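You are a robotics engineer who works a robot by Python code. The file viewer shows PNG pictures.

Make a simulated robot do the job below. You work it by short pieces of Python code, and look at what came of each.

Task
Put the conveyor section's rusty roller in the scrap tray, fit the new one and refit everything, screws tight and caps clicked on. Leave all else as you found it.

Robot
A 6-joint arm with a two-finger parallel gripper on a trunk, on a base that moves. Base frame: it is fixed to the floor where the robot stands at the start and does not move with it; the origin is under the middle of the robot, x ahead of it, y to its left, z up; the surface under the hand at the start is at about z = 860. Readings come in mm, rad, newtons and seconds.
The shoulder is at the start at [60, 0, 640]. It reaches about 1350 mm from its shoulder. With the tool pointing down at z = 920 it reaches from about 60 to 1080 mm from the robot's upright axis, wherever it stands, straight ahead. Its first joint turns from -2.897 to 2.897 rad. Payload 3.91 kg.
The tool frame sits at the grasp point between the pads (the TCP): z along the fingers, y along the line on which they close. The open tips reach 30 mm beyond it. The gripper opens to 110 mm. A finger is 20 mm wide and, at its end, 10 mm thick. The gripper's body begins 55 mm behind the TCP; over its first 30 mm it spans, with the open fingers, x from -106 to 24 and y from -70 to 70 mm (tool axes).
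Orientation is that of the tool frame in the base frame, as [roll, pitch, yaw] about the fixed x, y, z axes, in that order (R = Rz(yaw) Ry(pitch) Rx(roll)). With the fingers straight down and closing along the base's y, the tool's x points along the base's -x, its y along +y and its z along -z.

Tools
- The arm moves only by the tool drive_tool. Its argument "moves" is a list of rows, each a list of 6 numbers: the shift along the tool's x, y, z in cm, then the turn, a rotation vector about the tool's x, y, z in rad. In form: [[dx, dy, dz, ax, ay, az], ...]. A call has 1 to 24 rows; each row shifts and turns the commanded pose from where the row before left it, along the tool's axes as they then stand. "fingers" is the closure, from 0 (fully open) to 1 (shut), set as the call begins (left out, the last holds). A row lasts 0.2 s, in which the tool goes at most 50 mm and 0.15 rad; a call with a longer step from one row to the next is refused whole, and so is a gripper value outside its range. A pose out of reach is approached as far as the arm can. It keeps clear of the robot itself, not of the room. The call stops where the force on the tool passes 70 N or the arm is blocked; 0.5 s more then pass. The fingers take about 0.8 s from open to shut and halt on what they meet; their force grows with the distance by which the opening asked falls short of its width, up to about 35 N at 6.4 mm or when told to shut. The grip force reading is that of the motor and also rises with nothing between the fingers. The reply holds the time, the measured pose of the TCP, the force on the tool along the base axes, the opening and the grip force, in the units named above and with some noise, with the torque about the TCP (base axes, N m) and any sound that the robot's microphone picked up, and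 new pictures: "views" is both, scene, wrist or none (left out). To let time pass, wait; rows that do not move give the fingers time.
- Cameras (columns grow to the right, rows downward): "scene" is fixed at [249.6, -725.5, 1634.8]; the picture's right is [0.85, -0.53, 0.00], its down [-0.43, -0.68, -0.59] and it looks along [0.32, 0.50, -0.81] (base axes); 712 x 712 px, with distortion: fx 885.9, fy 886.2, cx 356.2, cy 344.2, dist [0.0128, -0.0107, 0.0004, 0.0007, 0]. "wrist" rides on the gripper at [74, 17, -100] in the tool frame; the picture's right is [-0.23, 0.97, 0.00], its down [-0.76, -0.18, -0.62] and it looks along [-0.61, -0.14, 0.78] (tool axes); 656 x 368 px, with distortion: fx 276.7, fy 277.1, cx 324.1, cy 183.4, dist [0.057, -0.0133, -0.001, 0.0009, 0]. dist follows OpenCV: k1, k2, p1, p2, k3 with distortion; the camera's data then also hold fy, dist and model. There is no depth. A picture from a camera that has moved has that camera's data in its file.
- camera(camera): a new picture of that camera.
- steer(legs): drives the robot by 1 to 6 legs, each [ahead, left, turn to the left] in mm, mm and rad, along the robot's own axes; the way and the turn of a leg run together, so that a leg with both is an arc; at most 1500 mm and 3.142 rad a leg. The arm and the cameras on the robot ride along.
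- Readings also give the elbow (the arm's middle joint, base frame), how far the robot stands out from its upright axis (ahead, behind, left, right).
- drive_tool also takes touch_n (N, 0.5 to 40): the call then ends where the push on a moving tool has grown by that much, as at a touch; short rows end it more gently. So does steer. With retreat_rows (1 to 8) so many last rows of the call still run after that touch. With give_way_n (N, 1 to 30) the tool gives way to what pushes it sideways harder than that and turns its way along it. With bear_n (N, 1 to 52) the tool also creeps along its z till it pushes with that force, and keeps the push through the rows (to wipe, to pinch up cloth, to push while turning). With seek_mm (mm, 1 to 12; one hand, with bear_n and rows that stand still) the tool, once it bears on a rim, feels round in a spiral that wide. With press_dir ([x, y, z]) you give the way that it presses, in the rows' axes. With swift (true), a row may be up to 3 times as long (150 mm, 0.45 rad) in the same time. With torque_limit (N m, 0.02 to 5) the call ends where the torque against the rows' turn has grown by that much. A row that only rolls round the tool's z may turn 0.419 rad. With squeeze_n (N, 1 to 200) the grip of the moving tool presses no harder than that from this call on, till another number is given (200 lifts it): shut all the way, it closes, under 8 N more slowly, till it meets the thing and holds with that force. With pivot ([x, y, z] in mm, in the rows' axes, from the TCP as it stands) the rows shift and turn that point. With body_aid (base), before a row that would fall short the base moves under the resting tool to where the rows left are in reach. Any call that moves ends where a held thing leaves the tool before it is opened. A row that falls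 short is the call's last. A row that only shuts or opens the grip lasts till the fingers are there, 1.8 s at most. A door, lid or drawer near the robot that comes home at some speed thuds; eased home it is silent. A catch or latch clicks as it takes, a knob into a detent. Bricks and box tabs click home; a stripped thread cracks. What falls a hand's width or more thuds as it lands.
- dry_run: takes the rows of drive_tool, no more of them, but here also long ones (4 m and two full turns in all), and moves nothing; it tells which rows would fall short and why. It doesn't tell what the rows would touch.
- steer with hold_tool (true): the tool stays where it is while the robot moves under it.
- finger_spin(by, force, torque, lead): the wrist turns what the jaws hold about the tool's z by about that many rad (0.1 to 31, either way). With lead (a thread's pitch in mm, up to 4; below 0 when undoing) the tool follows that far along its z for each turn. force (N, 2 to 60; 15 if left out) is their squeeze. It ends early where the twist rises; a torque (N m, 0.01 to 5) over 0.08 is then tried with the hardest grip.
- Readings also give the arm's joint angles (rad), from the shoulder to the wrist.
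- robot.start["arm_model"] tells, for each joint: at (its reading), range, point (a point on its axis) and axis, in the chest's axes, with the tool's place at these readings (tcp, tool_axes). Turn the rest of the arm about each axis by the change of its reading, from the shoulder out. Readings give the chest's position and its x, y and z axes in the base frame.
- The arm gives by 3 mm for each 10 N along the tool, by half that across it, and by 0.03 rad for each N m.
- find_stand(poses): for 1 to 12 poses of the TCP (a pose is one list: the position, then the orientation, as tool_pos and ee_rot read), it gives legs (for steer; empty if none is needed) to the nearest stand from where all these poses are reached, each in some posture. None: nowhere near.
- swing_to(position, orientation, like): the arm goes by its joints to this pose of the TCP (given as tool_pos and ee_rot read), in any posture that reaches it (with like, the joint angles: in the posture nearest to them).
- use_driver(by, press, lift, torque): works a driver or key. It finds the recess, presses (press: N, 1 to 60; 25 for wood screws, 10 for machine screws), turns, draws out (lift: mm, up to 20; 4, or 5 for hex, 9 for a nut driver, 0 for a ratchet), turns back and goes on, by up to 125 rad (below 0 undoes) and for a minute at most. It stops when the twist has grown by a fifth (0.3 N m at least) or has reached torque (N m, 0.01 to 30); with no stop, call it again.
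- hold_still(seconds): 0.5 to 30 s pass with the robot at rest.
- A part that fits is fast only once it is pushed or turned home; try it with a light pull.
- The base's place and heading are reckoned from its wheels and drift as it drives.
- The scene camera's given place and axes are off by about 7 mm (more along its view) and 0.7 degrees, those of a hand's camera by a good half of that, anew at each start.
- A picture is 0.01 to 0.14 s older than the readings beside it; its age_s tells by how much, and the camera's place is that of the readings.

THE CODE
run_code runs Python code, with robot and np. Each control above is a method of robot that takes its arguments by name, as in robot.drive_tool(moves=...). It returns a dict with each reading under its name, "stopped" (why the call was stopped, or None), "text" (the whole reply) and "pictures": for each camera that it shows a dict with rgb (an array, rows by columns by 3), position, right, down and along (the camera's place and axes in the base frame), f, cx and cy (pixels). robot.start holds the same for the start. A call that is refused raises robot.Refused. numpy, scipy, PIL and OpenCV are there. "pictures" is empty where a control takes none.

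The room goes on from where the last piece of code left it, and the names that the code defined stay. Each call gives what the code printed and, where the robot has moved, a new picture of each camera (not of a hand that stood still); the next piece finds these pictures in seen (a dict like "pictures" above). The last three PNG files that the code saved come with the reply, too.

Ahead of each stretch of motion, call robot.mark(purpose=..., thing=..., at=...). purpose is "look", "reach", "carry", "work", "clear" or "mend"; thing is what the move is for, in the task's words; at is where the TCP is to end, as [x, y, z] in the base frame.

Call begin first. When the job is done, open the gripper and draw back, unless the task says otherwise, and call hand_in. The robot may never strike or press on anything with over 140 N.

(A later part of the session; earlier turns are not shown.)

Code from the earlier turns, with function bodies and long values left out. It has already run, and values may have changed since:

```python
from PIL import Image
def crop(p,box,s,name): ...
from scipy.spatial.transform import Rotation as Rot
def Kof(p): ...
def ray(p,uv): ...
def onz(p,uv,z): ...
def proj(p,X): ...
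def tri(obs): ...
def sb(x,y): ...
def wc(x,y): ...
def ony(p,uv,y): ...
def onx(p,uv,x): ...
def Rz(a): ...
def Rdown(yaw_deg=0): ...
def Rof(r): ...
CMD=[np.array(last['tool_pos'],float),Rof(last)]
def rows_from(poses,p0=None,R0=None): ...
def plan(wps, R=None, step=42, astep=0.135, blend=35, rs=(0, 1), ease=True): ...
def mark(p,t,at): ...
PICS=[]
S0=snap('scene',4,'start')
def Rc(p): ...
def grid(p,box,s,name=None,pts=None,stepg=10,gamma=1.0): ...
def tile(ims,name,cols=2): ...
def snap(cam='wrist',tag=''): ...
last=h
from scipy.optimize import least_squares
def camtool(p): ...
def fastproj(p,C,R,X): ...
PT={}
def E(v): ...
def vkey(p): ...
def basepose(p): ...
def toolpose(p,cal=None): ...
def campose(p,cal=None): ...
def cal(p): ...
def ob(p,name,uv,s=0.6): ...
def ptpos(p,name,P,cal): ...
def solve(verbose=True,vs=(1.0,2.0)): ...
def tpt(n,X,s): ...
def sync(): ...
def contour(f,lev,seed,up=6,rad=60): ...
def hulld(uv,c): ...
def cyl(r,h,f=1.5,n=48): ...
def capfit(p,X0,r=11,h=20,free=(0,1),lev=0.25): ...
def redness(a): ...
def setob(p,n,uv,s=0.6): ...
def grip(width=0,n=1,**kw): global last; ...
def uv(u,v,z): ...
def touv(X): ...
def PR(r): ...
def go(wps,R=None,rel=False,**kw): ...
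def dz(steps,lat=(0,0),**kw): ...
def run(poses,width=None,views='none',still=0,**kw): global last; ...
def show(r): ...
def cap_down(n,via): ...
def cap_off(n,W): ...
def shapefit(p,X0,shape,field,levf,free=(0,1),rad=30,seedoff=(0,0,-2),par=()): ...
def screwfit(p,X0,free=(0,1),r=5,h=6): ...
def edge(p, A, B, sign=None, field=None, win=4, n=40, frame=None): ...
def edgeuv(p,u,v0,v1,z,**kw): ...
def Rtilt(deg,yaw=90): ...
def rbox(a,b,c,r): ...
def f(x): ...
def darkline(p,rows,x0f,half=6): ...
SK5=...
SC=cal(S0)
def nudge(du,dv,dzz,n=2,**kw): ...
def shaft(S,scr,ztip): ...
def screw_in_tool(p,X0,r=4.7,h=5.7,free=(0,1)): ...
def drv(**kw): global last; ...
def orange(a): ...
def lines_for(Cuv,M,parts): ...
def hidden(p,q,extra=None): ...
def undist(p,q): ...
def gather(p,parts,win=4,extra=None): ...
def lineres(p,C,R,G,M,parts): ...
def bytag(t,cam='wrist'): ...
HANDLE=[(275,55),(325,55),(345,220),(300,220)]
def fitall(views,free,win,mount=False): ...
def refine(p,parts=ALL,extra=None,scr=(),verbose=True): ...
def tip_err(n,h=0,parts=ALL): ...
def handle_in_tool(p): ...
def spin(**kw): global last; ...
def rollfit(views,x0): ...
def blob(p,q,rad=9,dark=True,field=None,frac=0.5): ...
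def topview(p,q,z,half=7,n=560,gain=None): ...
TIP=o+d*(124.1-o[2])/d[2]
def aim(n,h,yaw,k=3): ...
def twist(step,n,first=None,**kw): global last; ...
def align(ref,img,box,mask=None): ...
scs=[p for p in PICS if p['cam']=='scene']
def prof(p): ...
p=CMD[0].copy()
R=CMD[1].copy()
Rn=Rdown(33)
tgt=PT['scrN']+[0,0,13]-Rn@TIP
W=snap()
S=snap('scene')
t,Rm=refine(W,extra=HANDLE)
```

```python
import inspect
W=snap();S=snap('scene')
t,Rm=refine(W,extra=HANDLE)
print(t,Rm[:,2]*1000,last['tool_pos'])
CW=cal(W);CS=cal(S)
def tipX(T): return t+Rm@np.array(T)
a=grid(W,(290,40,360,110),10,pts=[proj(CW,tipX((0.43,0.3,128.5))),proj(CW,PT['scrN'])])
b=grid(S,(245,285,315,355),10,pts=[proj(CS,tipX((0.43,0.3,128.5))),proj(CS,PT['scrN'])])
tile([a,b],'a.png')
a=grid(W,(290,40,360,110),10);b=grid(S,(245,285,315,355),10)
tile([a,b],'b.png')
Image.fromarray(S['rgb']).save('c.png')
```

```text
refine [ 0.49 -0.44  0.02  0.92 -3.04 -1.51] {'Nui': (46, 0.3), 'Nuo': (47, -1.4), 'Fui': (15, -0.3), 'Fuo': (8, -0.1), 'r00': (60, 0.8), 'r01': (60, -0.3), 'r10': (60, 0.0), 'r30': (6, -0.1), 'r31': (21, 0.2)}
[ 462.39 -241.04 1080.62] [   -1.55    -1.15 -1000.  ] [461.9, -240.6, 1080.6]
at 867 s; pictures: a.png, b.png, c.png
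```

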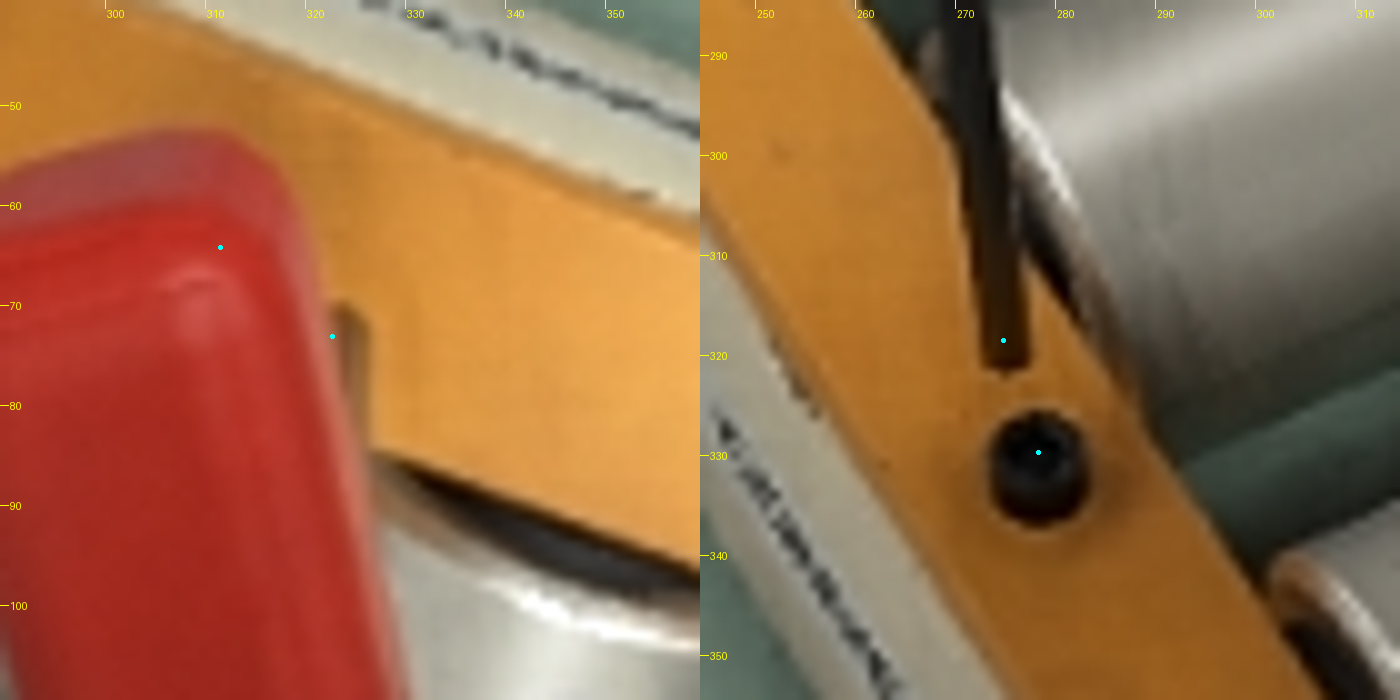

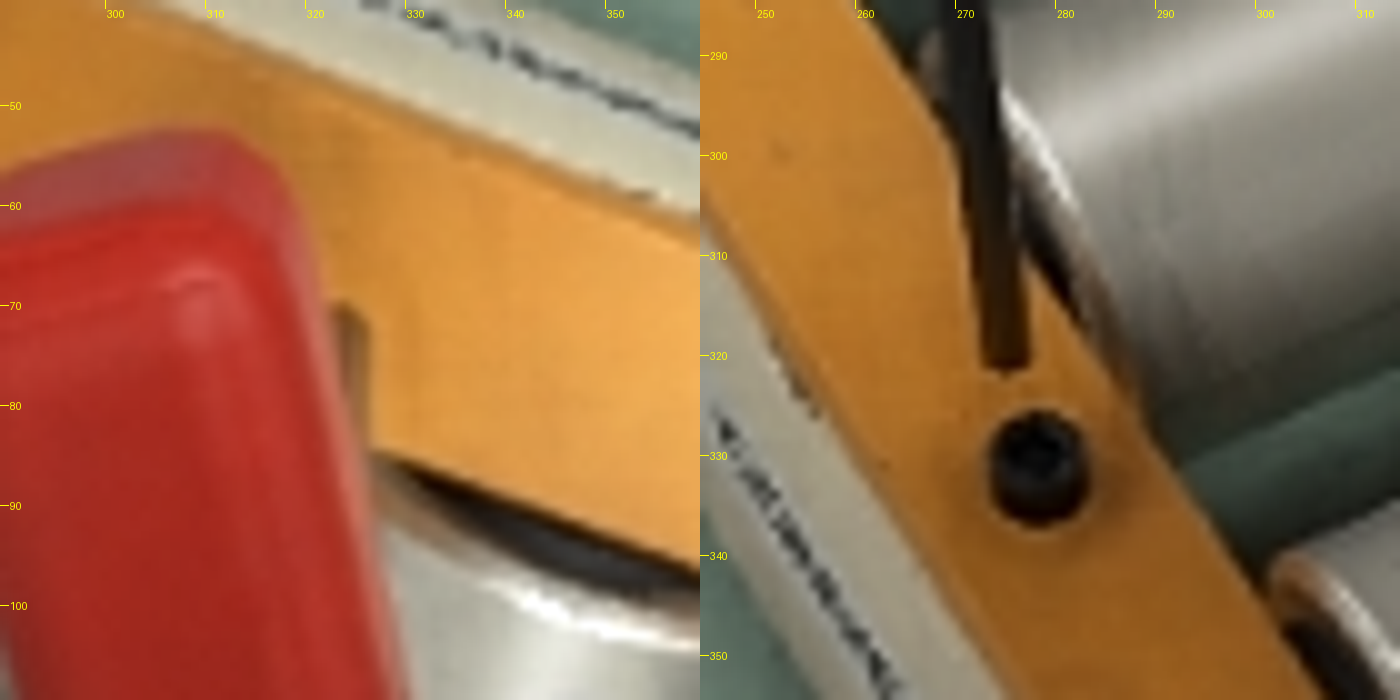

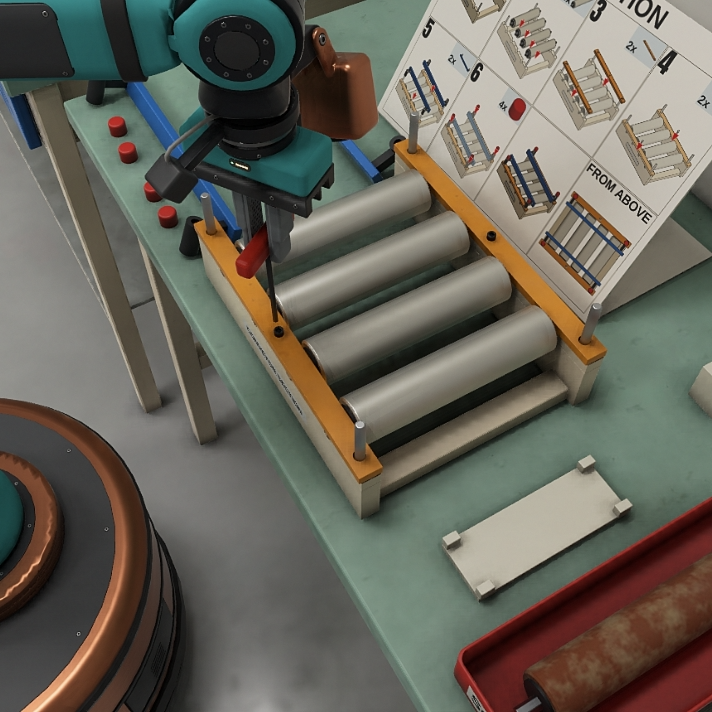

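```python
def fitT(qs,qw,x0=(0.4,0.3,129)):
    f=lambda T: np.r_[proj(CS,tipX(T))-qs,proj(CW,tipX(T))-qw]
    s=least_squares(f,x0);return s.x,f(s.x)
for qs,qw in [((275,319.9),(323.8,72.3)),((275,319.9),(323.3,72.8)),((275,320.2),(323.8,72.0))]:
    print(fitT(np.array(qs),np.array(qw)))
# compare with previous pics of the key in the same wrist camera
ws=[p for p in PICS if p['cam']=='wrist'][-14:]
print([(p['id'],p['tag'],np.round(p['tp'],1).tolist(),p['w']) for p in ws])
q=darkline(S,range(262,319,3),lambda y:275-(319-y)*0.115,half=7);print(np.round(q,2))
print([np.round(proj(CS,tipX((0.4,0.3,L))),2) for L in (60,80,100,120,129)])
```

```text
(array([ -0.23,   0.99, 131.99]), array([-0.15,  0.1 , -0.05,  0.13]))
(array([ -0.22,   0.65, 131.51]), array([ 0.11, -0.07,  0.04, -0.09]))
(array([ -0.14,   1.  , 132.4 ]), array([-0.18,  0.12, -0.06,  0.16]))
[(176, 'key out 2', [818.9, -505.7, 1042.0], 15.0), (177, '', [711.1, -263.7, 1085.8], 15.0), (179, '', [707.2, -257.8, 1078.6], 15.0), (181, '', [709.1, -258.6, 1072.6], 15.0), (184, '', [712.9, -260.3, 1072.9], 14.9), (185, '', [712.9, -260.3, 1072.9], 14.9), (186, '', [707.2, -258.1, 1085.2], 14.9), (188, '', [707.2, -258.1, 1085.2], 14.9), (189, '', [710.5, -259.2, 1072.6], 14.9), (191, '', [708.7, -256.2, 1072.5], 14.9), (193, '', [710.2, -260.8, 1068.6], 15.0), (195, '', [709.4, -261.2, 1068.9], 15.0), (197, '', [461.9, -240.6, 1080.6], 14.8), (199, '', [461.9, -240.6, 1080.6], 14.8)]
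[[268.1  262.  ]
 [268.22 265.  ]
 [268.6  268.  ]
 [268.92 271.  ]
 [269.24 274.  ]
 [269.78 277.  ]
 [270.17 280.  ]
 [270.49 283.  ]
 [270.47 286.  ]
 [271.23 289.  ]
 [270.96 292.  ]
 [270.98 295.  ]
 [272.17 298.  ]
 [273.6  301.  ]
 [274.07 304.  ]
 [275.1  307.  ]
 [275.78 310.  ]
 [275.16 313.  ]
 [275.99 316.  ]]
[array([269.23, 272.02]), array([270.96, 286.24]), array([272.62, 299.92]), array([274.21, 313.07]), array([274.91, 318.83])]
at 867 s; pictures: none, as the robot has not moved
```

```python
a=grid(PICS[186],(180,30,420,300),2.8,stepg=20);b=grid(W,(180,30,420,300),2.8,stepg=20)
tile([a,b],'a.png')
a=grid(PICS[187] if PICS[187]['cam']=='scene' else PICS[185],(400,40,560,260),4,stepg=20);b=grid(S,(200,140,360,360),4,stepg=20)
tile([a,b],'b.png')
print(HANDLE)
```

```text
[(275, 55), (325, 55), (345, 220), (300, 220)]
at 867 s; pictures: a.png, b.png
```

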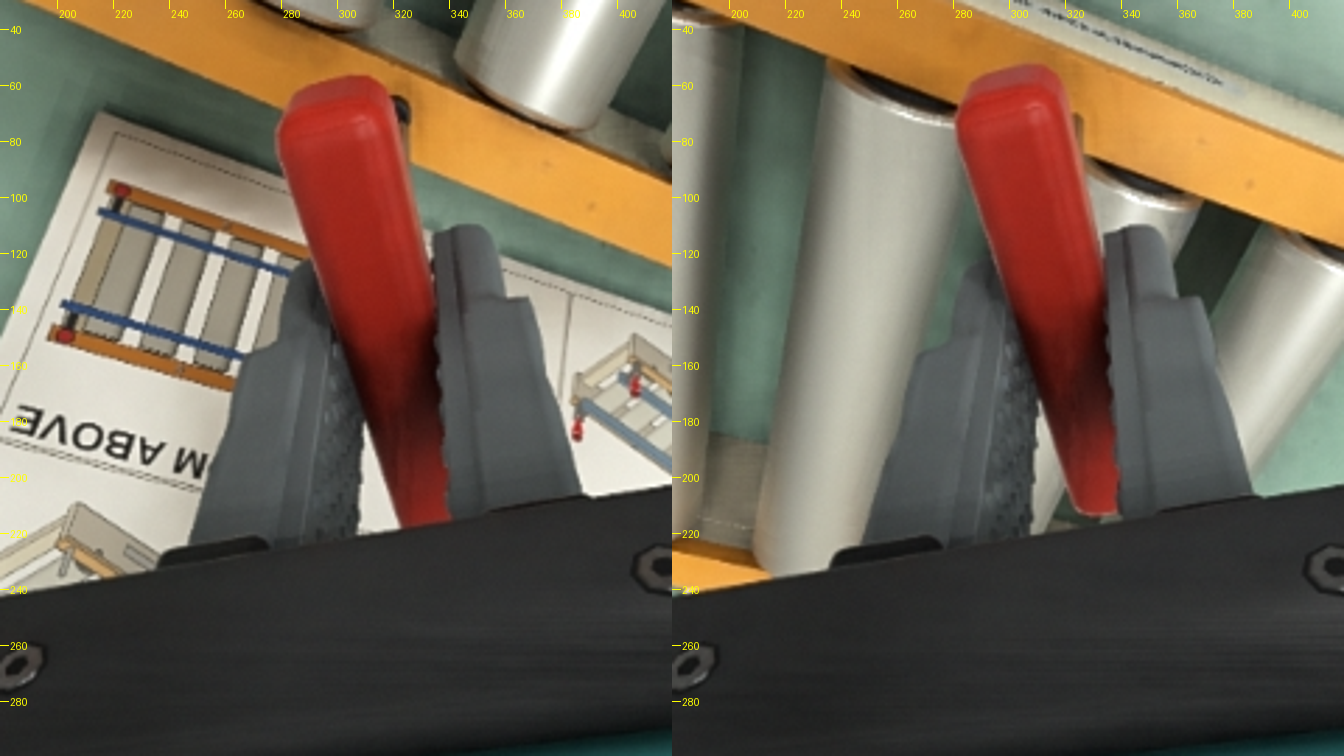

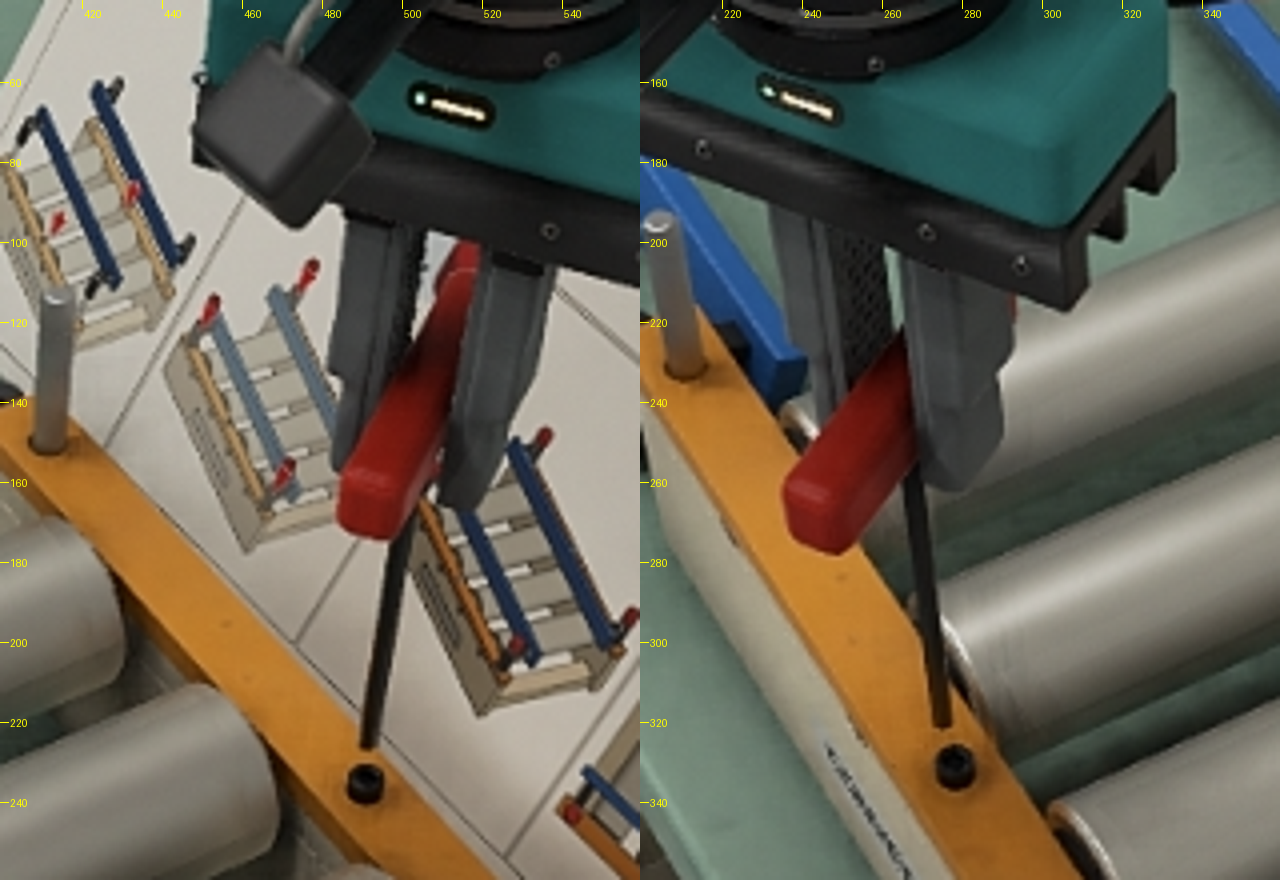

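```python
TIP=np.array([-0.2,0.8,131.8])
sync()
Rt=Rdown(31);goal=PT['scrN']+[0,0,4.5]-Rt@TIP
mark('work','near screw (hex key)',goal-[0,0,7.5])
p=CMD[0].copy();R=CMD[1].copy();dR=Rot.from_matrix(Rt@Rm.T).as_rotvec();d=goal-t
print(d,dR)
run([(p+d*np.array([f,f,g]),E(dR*f)@R) for f,g in ((.3,.8),(.75,1),(1,1))])
e,W,S=tip_err('scrN');t,Rm=toolpose(W);CW=cal(W);CS=cal(S)
print(shaft(S,PT['scrN'],tipX(TIP)[2]))
a=grid(W,(290,40,360,110),10,pts=[proj(CW,tipX(TIP)),proj(CW,PT['scrN'])])
b=grid(S,(245,285,315,355),10,pts=[proj(CS,tipX(TIP)),proj(CS,PT['scrN'])])
tile([a,b],'a.png')
```

```text
[ -2.7  -10.95   2.75] [ 0. -0. -0.]
t 868.3 pos [ 459.3 -251.8 1083.5] uv [-125.     -0.37] err [ 0.1  -0.25  0.15] rot [-3.5 -4.6  1. ] F [-0.1, -0.4, -0.7] T [-0.01, -0.01, -0.02] w 14.8 g 34.6
screw minus tip (u,v,z) [-0.16 -0.25 -5.69] corr [ 0.53  0.59  1.06  0.43  1.35 -1.98] tool z [   0.16   -4.02 -999.99]
[-2.7 -1.8 -1.  -0.3  0.2  0.5  0.2]
at 868 s; pictures: scene, wrist, a.png
```

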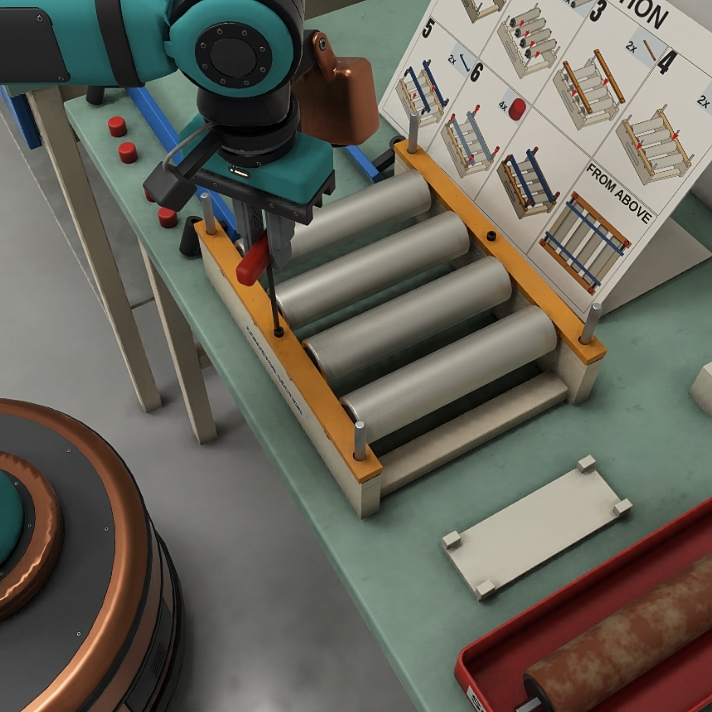

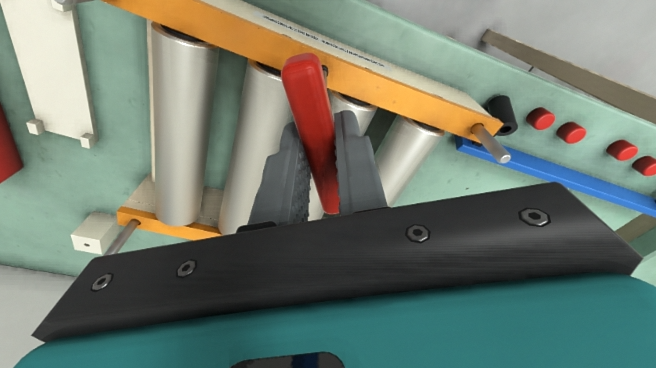

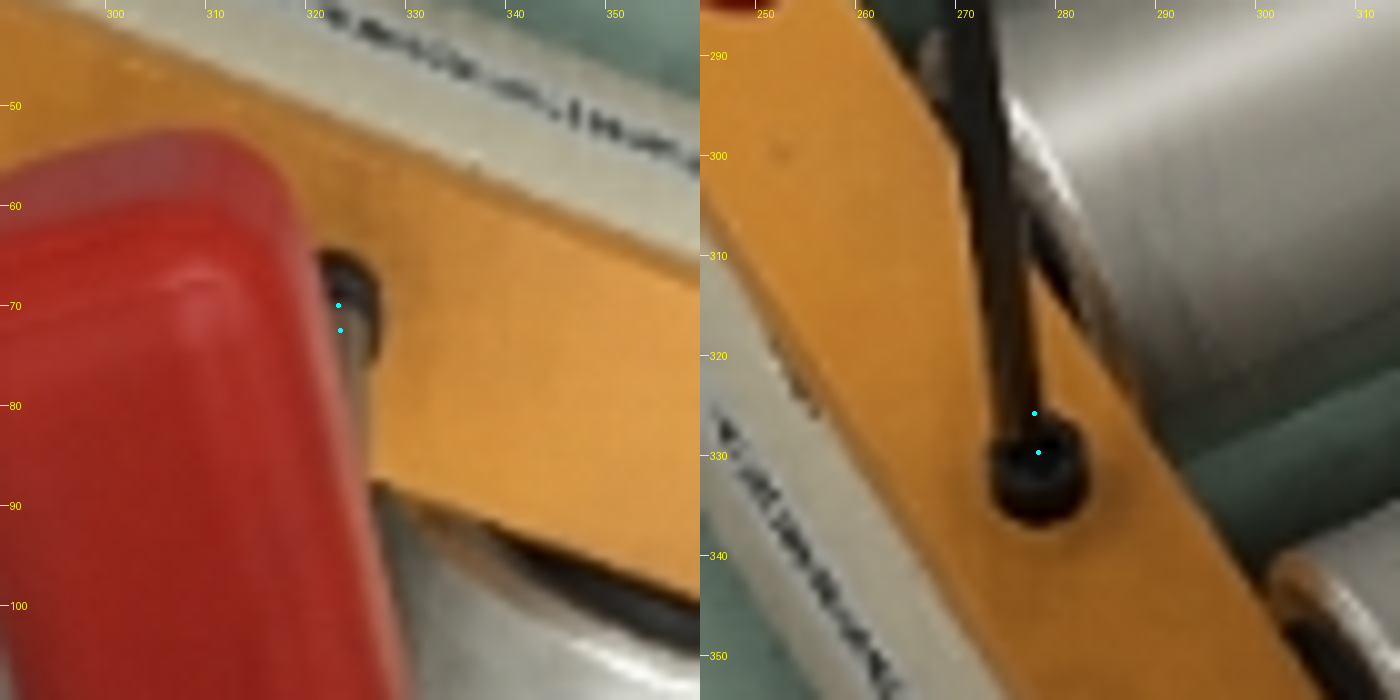

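```python
W1,S1=W,S
e,W,S=tip_err('scrN');t,Rm=toolpose(W);CW=cal(W);CS=cal(S)
print(S1.get('age_s'),S.get('age_s'),t)
def edges_row(S,y,x0,x1):
    a=S['rgb'][y,x0:x1].astype(float)[:,0];return np.round(a).astype(int)
for P in (PICS[200],S1,S):
    print(P['id'],P['cam'],[np.round(x,2) for x,y in darkline(P,range(316,325,1),lambda y:275.5,half=5)], [np.round(x,2) for x,y in darkline(P,range(272,294,3),lambda y:270.3+(y-280)*0.115,half=5)])
a=grid(PICS[200],(245,285,315,355),10)
b=grid(S,(245,285,315,355),10,pts=[proj(CS,tipX(TIP)),proj(CS,PT['scrN'])])
tile([a,b],'a.png')
```

```text
screw minus tip (u,v,z) [-0.15 -0.27 -5.7 ] corr [ 0.53  0.62  1.07  0.37  1.36 -2.13] tool z [   0.15   -4.08 -999.99]
0.048 0.048 [ 459.83 -251.18 1084.57]
code36:11: RuntimeWarning: invalid value encountered in scalar divide
  o.append((x0-half+(w*np.arange(len(s))).sum()/w.sum(),y))
200 scene [np.float64(274.93), np.float64(274.98), np.float64(275.02), np.float64(275.08), np.float64(275.25), np.float64(275.17), np.float64(275.17), np.float64(nan), np.float64(277.0)] [np.float64(268.99), np.float64(269.46), np.float64(269.93), np.float64(270.41), np.float64(270.58), np.float64(270.96), np.float64(271.06), np.float64(271.76)]
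202 scene [np.float64(275.26), np.float64(275.45), np.float64(275.56), np.float64(275.65), np.float64(275.74), np.float64(275.82), np.float64(276.13), np.float64(276.24), np.float64(276.34)] [np.float64(269.18), np.float64(269.54), np.float64(269.97), np.float64(270.54), np.float64(270.8), np.float64(271.11), np.float64(271.21), np.float64(271.86)]
204 scene [np.float64(275.27), np.float64(275.45), np.float64(275.57), np.float64(275.65), np.float64(275.73), np.float64(275.85), np.float64(276.14), np.float64(276.25), np.float64(276.34)] [np.float64(269.12), np.float64(269.51), np.float64(269.96), np.float64(270.52), np.float64(270.85), np.float64(271.13), np.float64(271.17), np.float64(271.87)]
at 868 s; pictures: a.png
```

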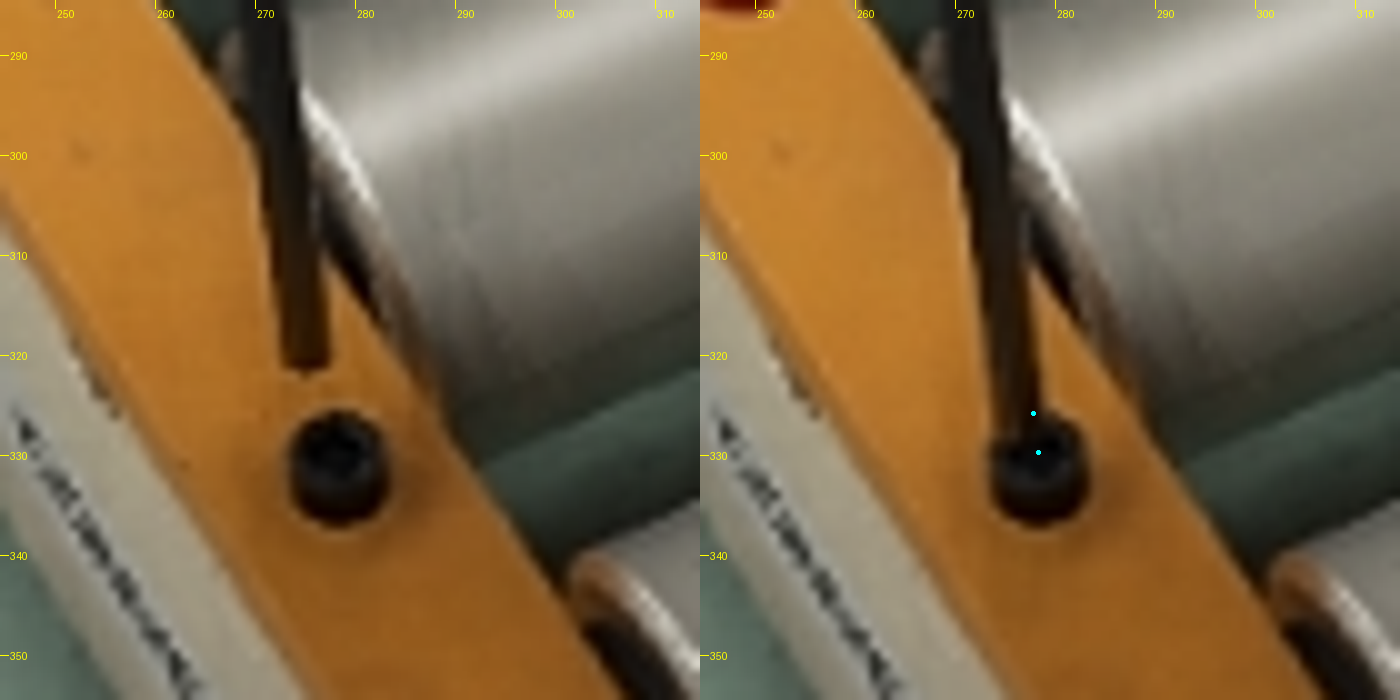

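```python
a=grid(W,(312,58,336,88),30,stepg=2);b=grid(PICS[199],(312,58,336,88),30,stepg=2)
from PIL import ImageDraw
def over(im,box,s,P,col=(0,255,255)):
    d=ImageDraw.Draw(im)
    for u,v in P:
        X=(u-box[0]+.5)*s;Y=(v-box[1]+.5)*s;d.ellipse([X-1.5,Y-1.5,X+1.5,Y+1.5],fill=col)
th=np.linspace(0,2*np.pi,40)
circ=lambda X,r:[X+r*np.array([np.cos(a),np.sin(a),0]) for a in th]
over(a,(312,58),30,[proj(CW,X) for X in circ(PT['scrN'],4.25)+circ(PT['scrN']-[0,0,5],4.25)])
over(a,(312,58),30,[proj(CW,X) for X in circ(tipX(TIP),2.2)],(255,255,0))
tile([a,b],'a.png')
b=grid(S,(266,314,290,344),30,stepg=2)
over(b,(266,314),30,[proj(CS,X) for X in circ(PT['scrN'],4.25)+circ(PT['scrN']-[0,0,5],4.25)])
over(b,(266,314),30,[proj(CS,X) for X in circ(tipX(TIP),2.2)],(255,255,0))
b.save('b.png')
for d in np.eye(3): print(proj(CS,tipX(TIP)+d)-proj(CS,tipX(TIP)),proj(CW,tipX(TIP)+d)-proj(CW,tipX(TIP)))
```

```text
[ 0.91 -0.44] [-0.38  1.24]
[-0.51 -0.7 ] [1.18 0.4 ]
[-0.08 -0.63] [-0.    0.39]
at 868 s; pictures: a.png, b.png
```

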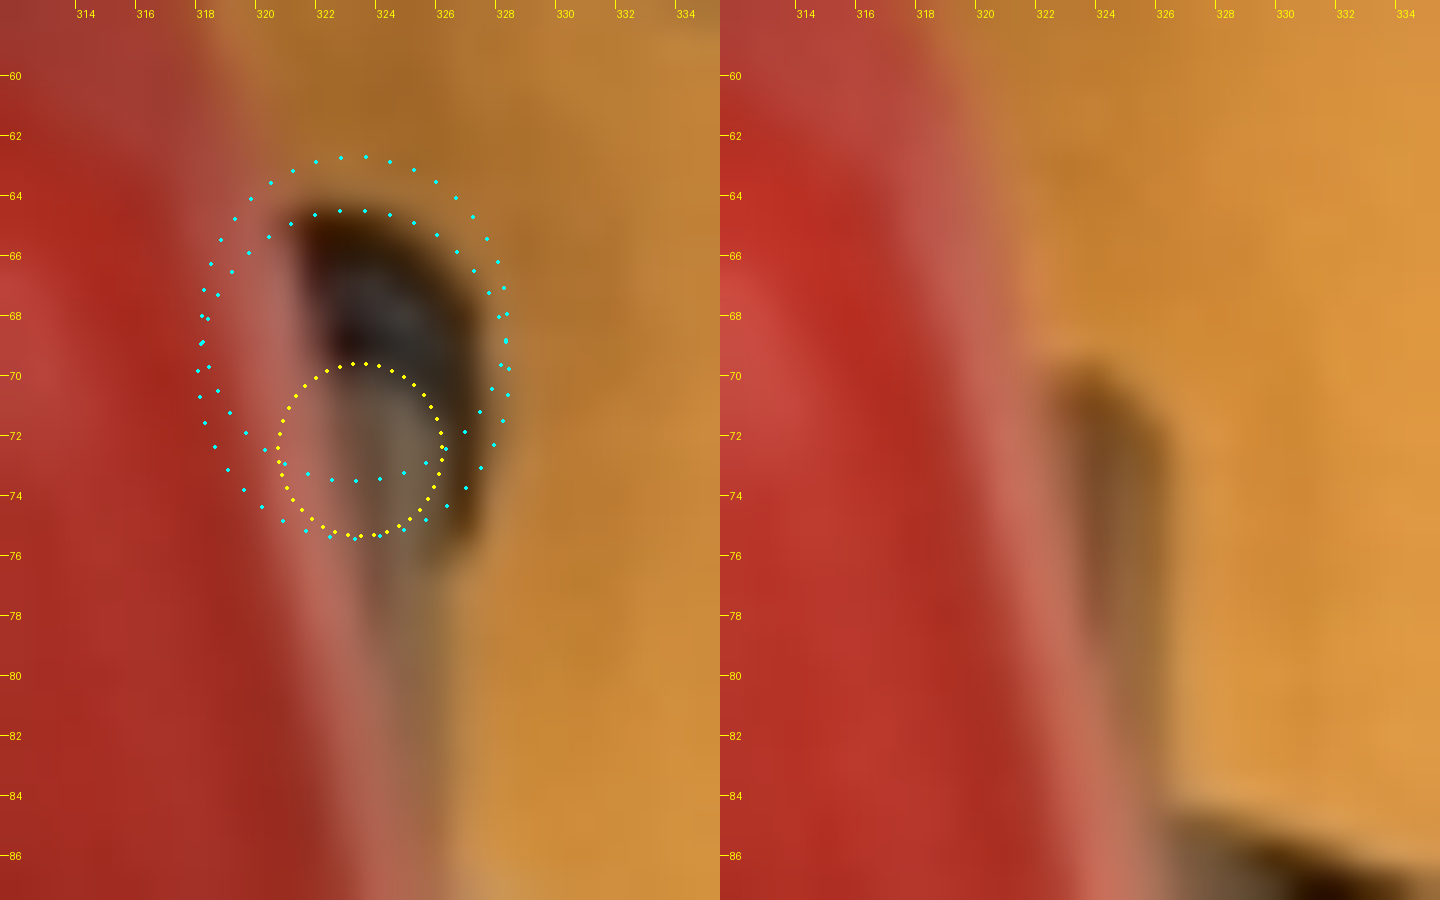

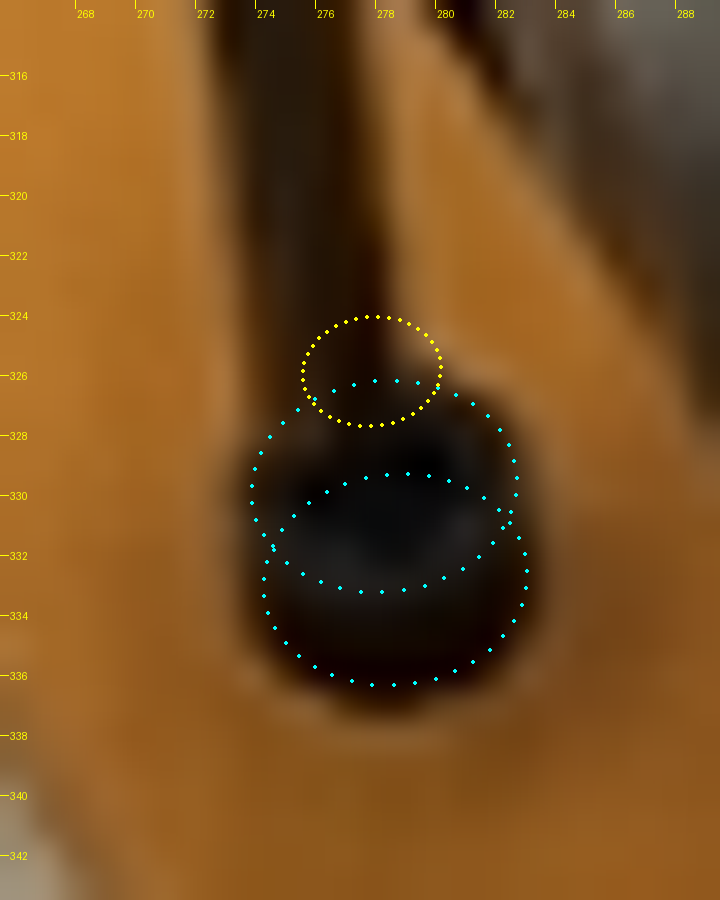

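```python
r=dz([-1]*10,lat=(1.1,-0.95),touch_n=4);print(r['stopped'])
W=snap();S=snap('scene');t,Rm=refine(W,extra=HANDLE);CW=cal(W);CS=cal(S)
a=grid(W,(312,58,336,88),30,stepg=2)
b=grid(S,(266,314,290,344),30,stepg=2)
over(b,(266,314),30,[proj(CS,X) for X in circ(PT['scrN'],4.25)])
tile([a,b],'a.png')
print([np.round(x-(278.3+(y-329.7)*0.115),2) for x,y in darkline(S,range(316,325,1),lambda y:276.5,half=5)],t)
```

```text
t 870.0 pos [ 457.1 -253.  1079.5] uv [-127.16   -1.64] err [-3.2 -0.5  0. ] rot [-3.5 -4.6  1. ] F [-0.6, -0.6, 1.1] T [0.01, 0.06, 0.0] w 14.8 g 35.3
   > stopped in row 6: the force on the tool changed by as much as was asked; the commanded pose now lies on the row's line, as far along as the tool got
stopped in row 6: the force on the tool changed by as much as was asked; the commanded pose now lies on the row's line, as far along as the tool got
  refine [ 0.34  0.82  1.46 -0.6  -2.19 -1.92] {'Nui': (44, 0.3), 'Nuo': (48, -1.5), 'Fui': (13, -0.1), 'Fuo': (5, 0.1), 'r00': (60, -0.1), 'r01': (60, 0.0), 'r10': (60, 0.1), 'r30': (9, -0.1), 'r31': (24, 0.1)}
[np.float64(-1.05), np.float64(-1.14), np.float64(-1.13), np.float64(-1.11), np.float64(-1.03), np.float64(-0.97), np.float64(-1.01), np.float64(-1.06), np.float64(-1.04)] [ 457.44 -252.18 1080.96]
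at 870 s; pictures: scene, wrist, a.png
```

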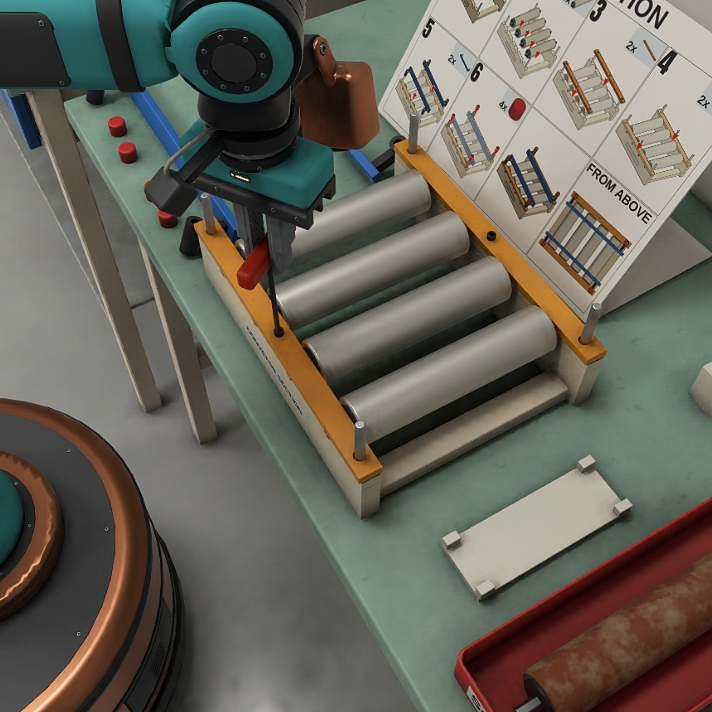

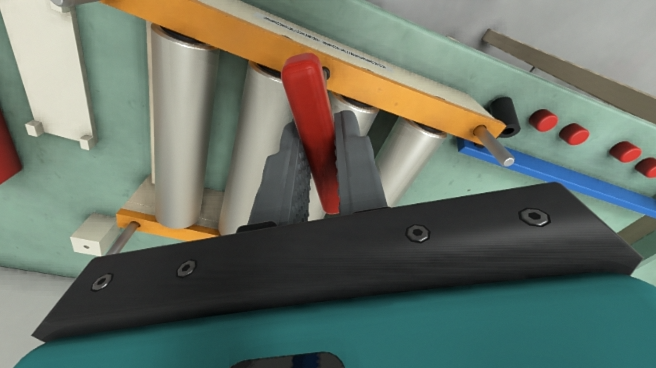

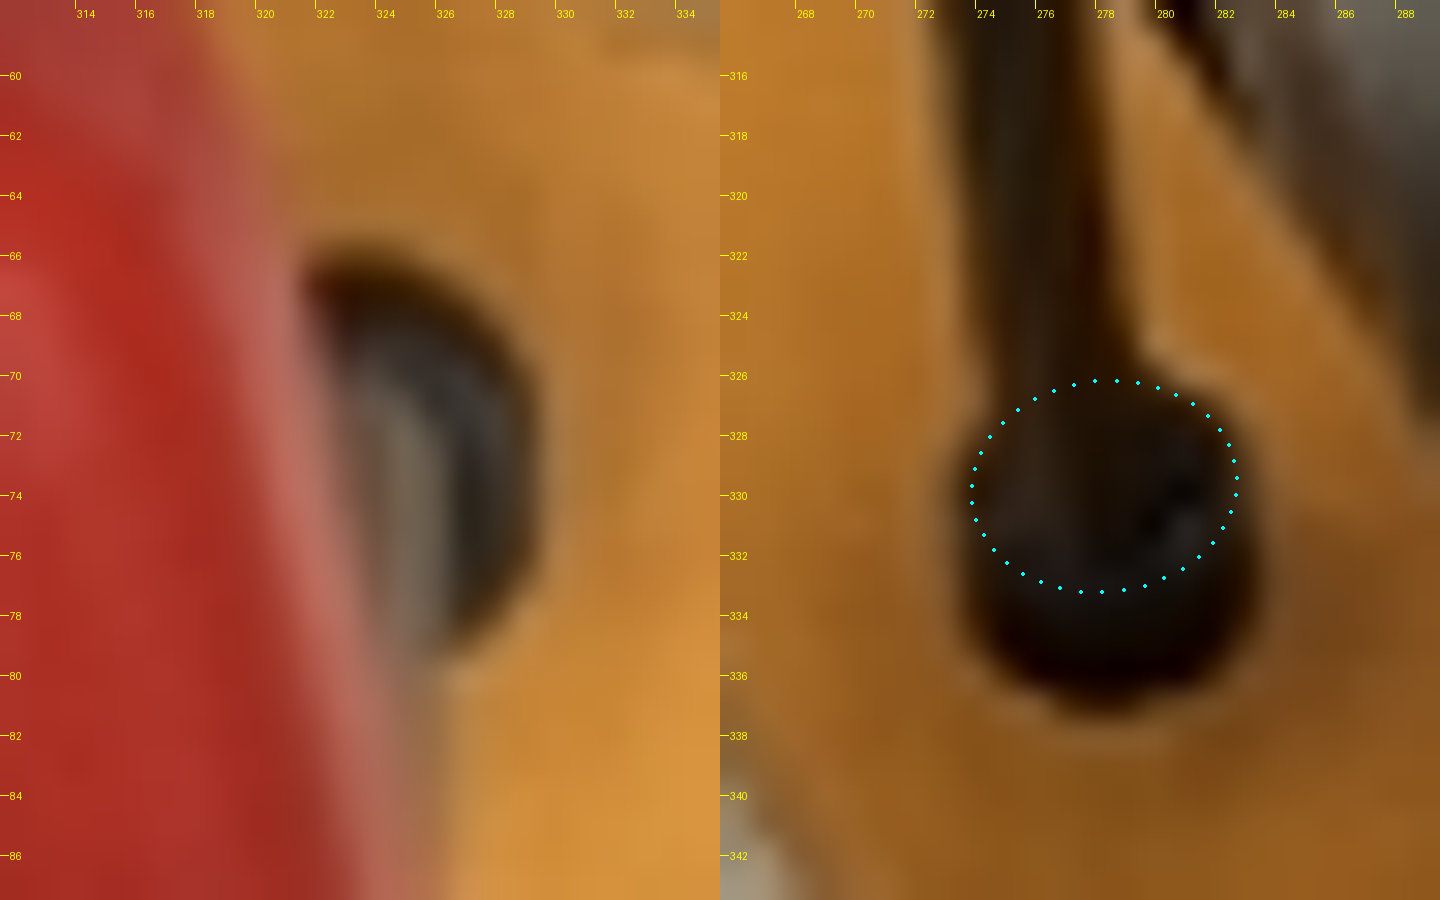

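```python
r=dz([0.3,0],lat=(1.3,0.65))
def look2():
    global W,S,t,Rm,CW,CS
    W=snap();S=snap('scene');t,Rm=refine(W,extra=HANDLE);CW=cal(W);CS=cal(S)
    a=grid(W,(312,58,336,88),30,stepg=2)
    b=grid(S,(266,314,290,344),30,stepg=2)
    over(b,(266,314),30,[proj(CS,X) for X in circ(PT['scrN'],4.25)])
    tile([a,b],'a.png')
    print([float(np.round(x-(278.3+(y-329.7)*0.115),2)) for x,y in darkline(S,range(316,325,1),lambda y:276.5,half=5)],t)
look2()
```

```text
t 870.5 pos [ 460.1 -251.5 1081.6] uv [-124.21   -0.04] err [-1.5   0.35  1.8 ] rot [-3.5 -4.6  1. ] F [0.2, -0.3, -0.7] T [0.02, 0.03, 0.01] w 14.8 g 35.0
  refine [-0.17  0.45 -0.   -1.31 -1.03 -1.5 ] {'Nui': (46, 0.3), 'Nuo': (50, -1.5), 'Fui': (14, -0.2), 'Fuo': (6, 0.0), 'r00': (60, -0.1), 'r01': (60, -0.0), 'r10': (60, 0.1), 'r30': (9, -0.1), 'r31': (24, -0.0)}
[0.45, 0.57, 0.85, 0.91, 0.82, 0.72, 0.63, 0.6, 0.81] [ 459.93 -251.05 1081.6 ]
at 870 s; pictures: scene, wrist, a.png
```

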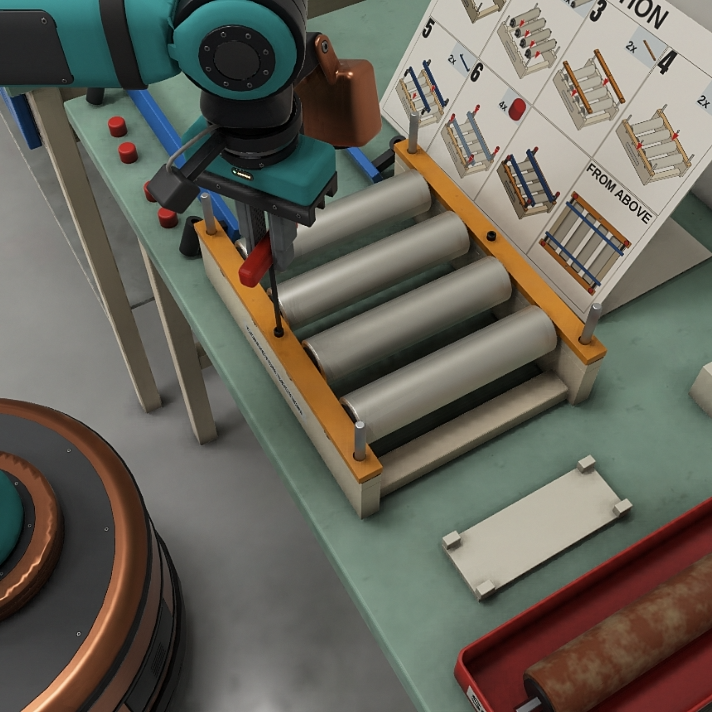

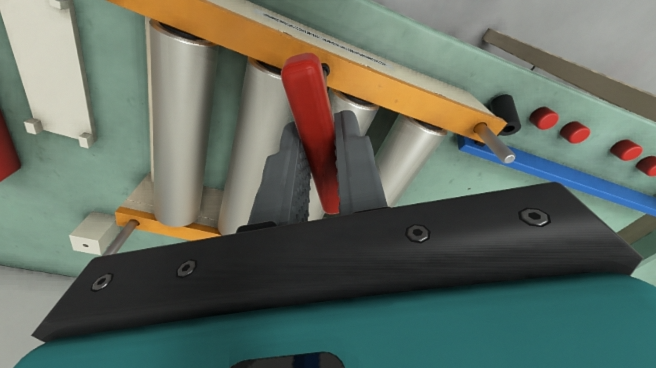

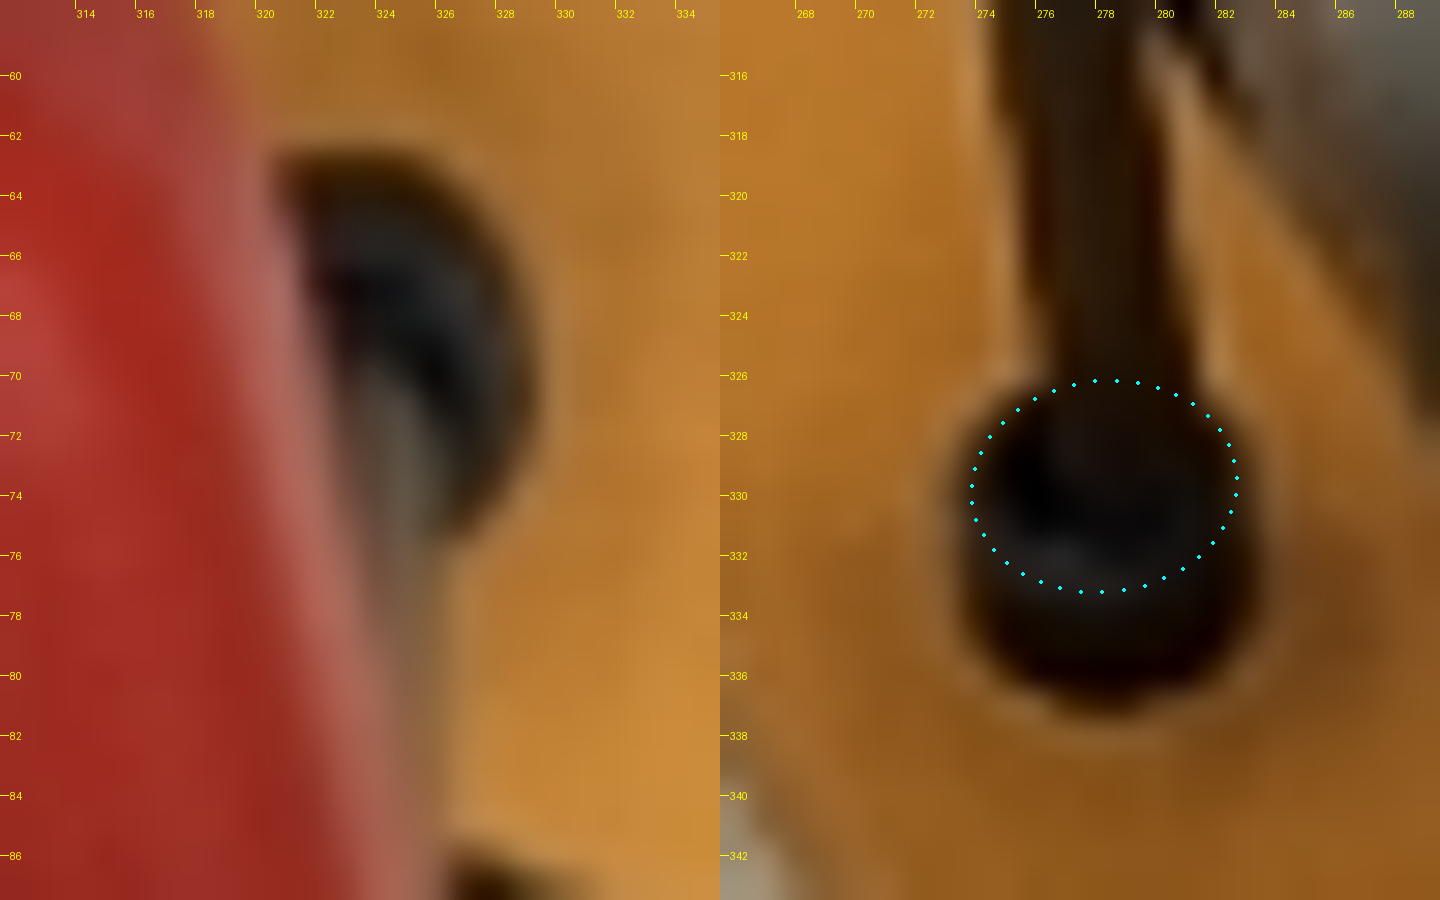

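```python
r=twist(0.05,24,bear_n=6,torque_limit=0.45);print(r['text'])
look2()
```

```text
t 877.8 pos [ 459.6 -250.3 1076.2] uv [-124.75    1.14] err [0. 0. 0.] rot [0. 0. 0.] F [0.9, 0.2, 0.7] T [0.0, 0.01, 0.08] w 14.9 g 34.6
   > stopped in row 21: the torque grew by the amount asked; the commanded pose is now the measured one
yaw 31.145564825012137 -> -23.697113488311416 tool z [  -5.91   -3.51 -999.98]
clock: 877.8
tool_pos: [459.6, -250.3, 1076.2]
ee_rot: [-3.136, -0.004, 2.728]
ft_force: [0.9, 0.2, 0.7]
torque: [0.0, 0.01, 0.08]
gripper_width: 14.9
grip_force: 34.6
joint angles: [0.559, -0.208, 0.0, 1.765, -0.005, 1.583, -0.145]
elbow: [-4.7, 42.4, 1230.8]
joints allow a turn about the tool's z of: [3.142, -2.793]
robot x, y, heading: [-2.2, 0.5, -0.002]
stands out: [579.0, 305.0, 305.0, 349.0]
chest position: [60.6, -0.3, 639.0]
chest axes: [[1.0, 0.0, -0.0018], [0.0, 1.0, 0.0006], [0.0018, -0.0006, 1.0]]
stopped in row 21: the torque grew by the amount asked; the commanded pose is now the measured one
  refine [ 0.73 -0.49  0.52 -2.17 -0.03  0.21] {'Nui': (33, 0.2), 'Nuo': (33, -1.3), 'r00': (5, -0.2), 'r20': (37, -0.1), 'r21': (54, 0.1), 'r30': (59, -0.0), 'r31': (55, 0.0)}
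[-0.33, -0.38, -0.37, -0.19, -0.22, -0.2, -0.28, -0.34, -0.31] [ 460.33 -250.79 1076.72]
at 878 s; pictures: scene, wrist, a.png
```

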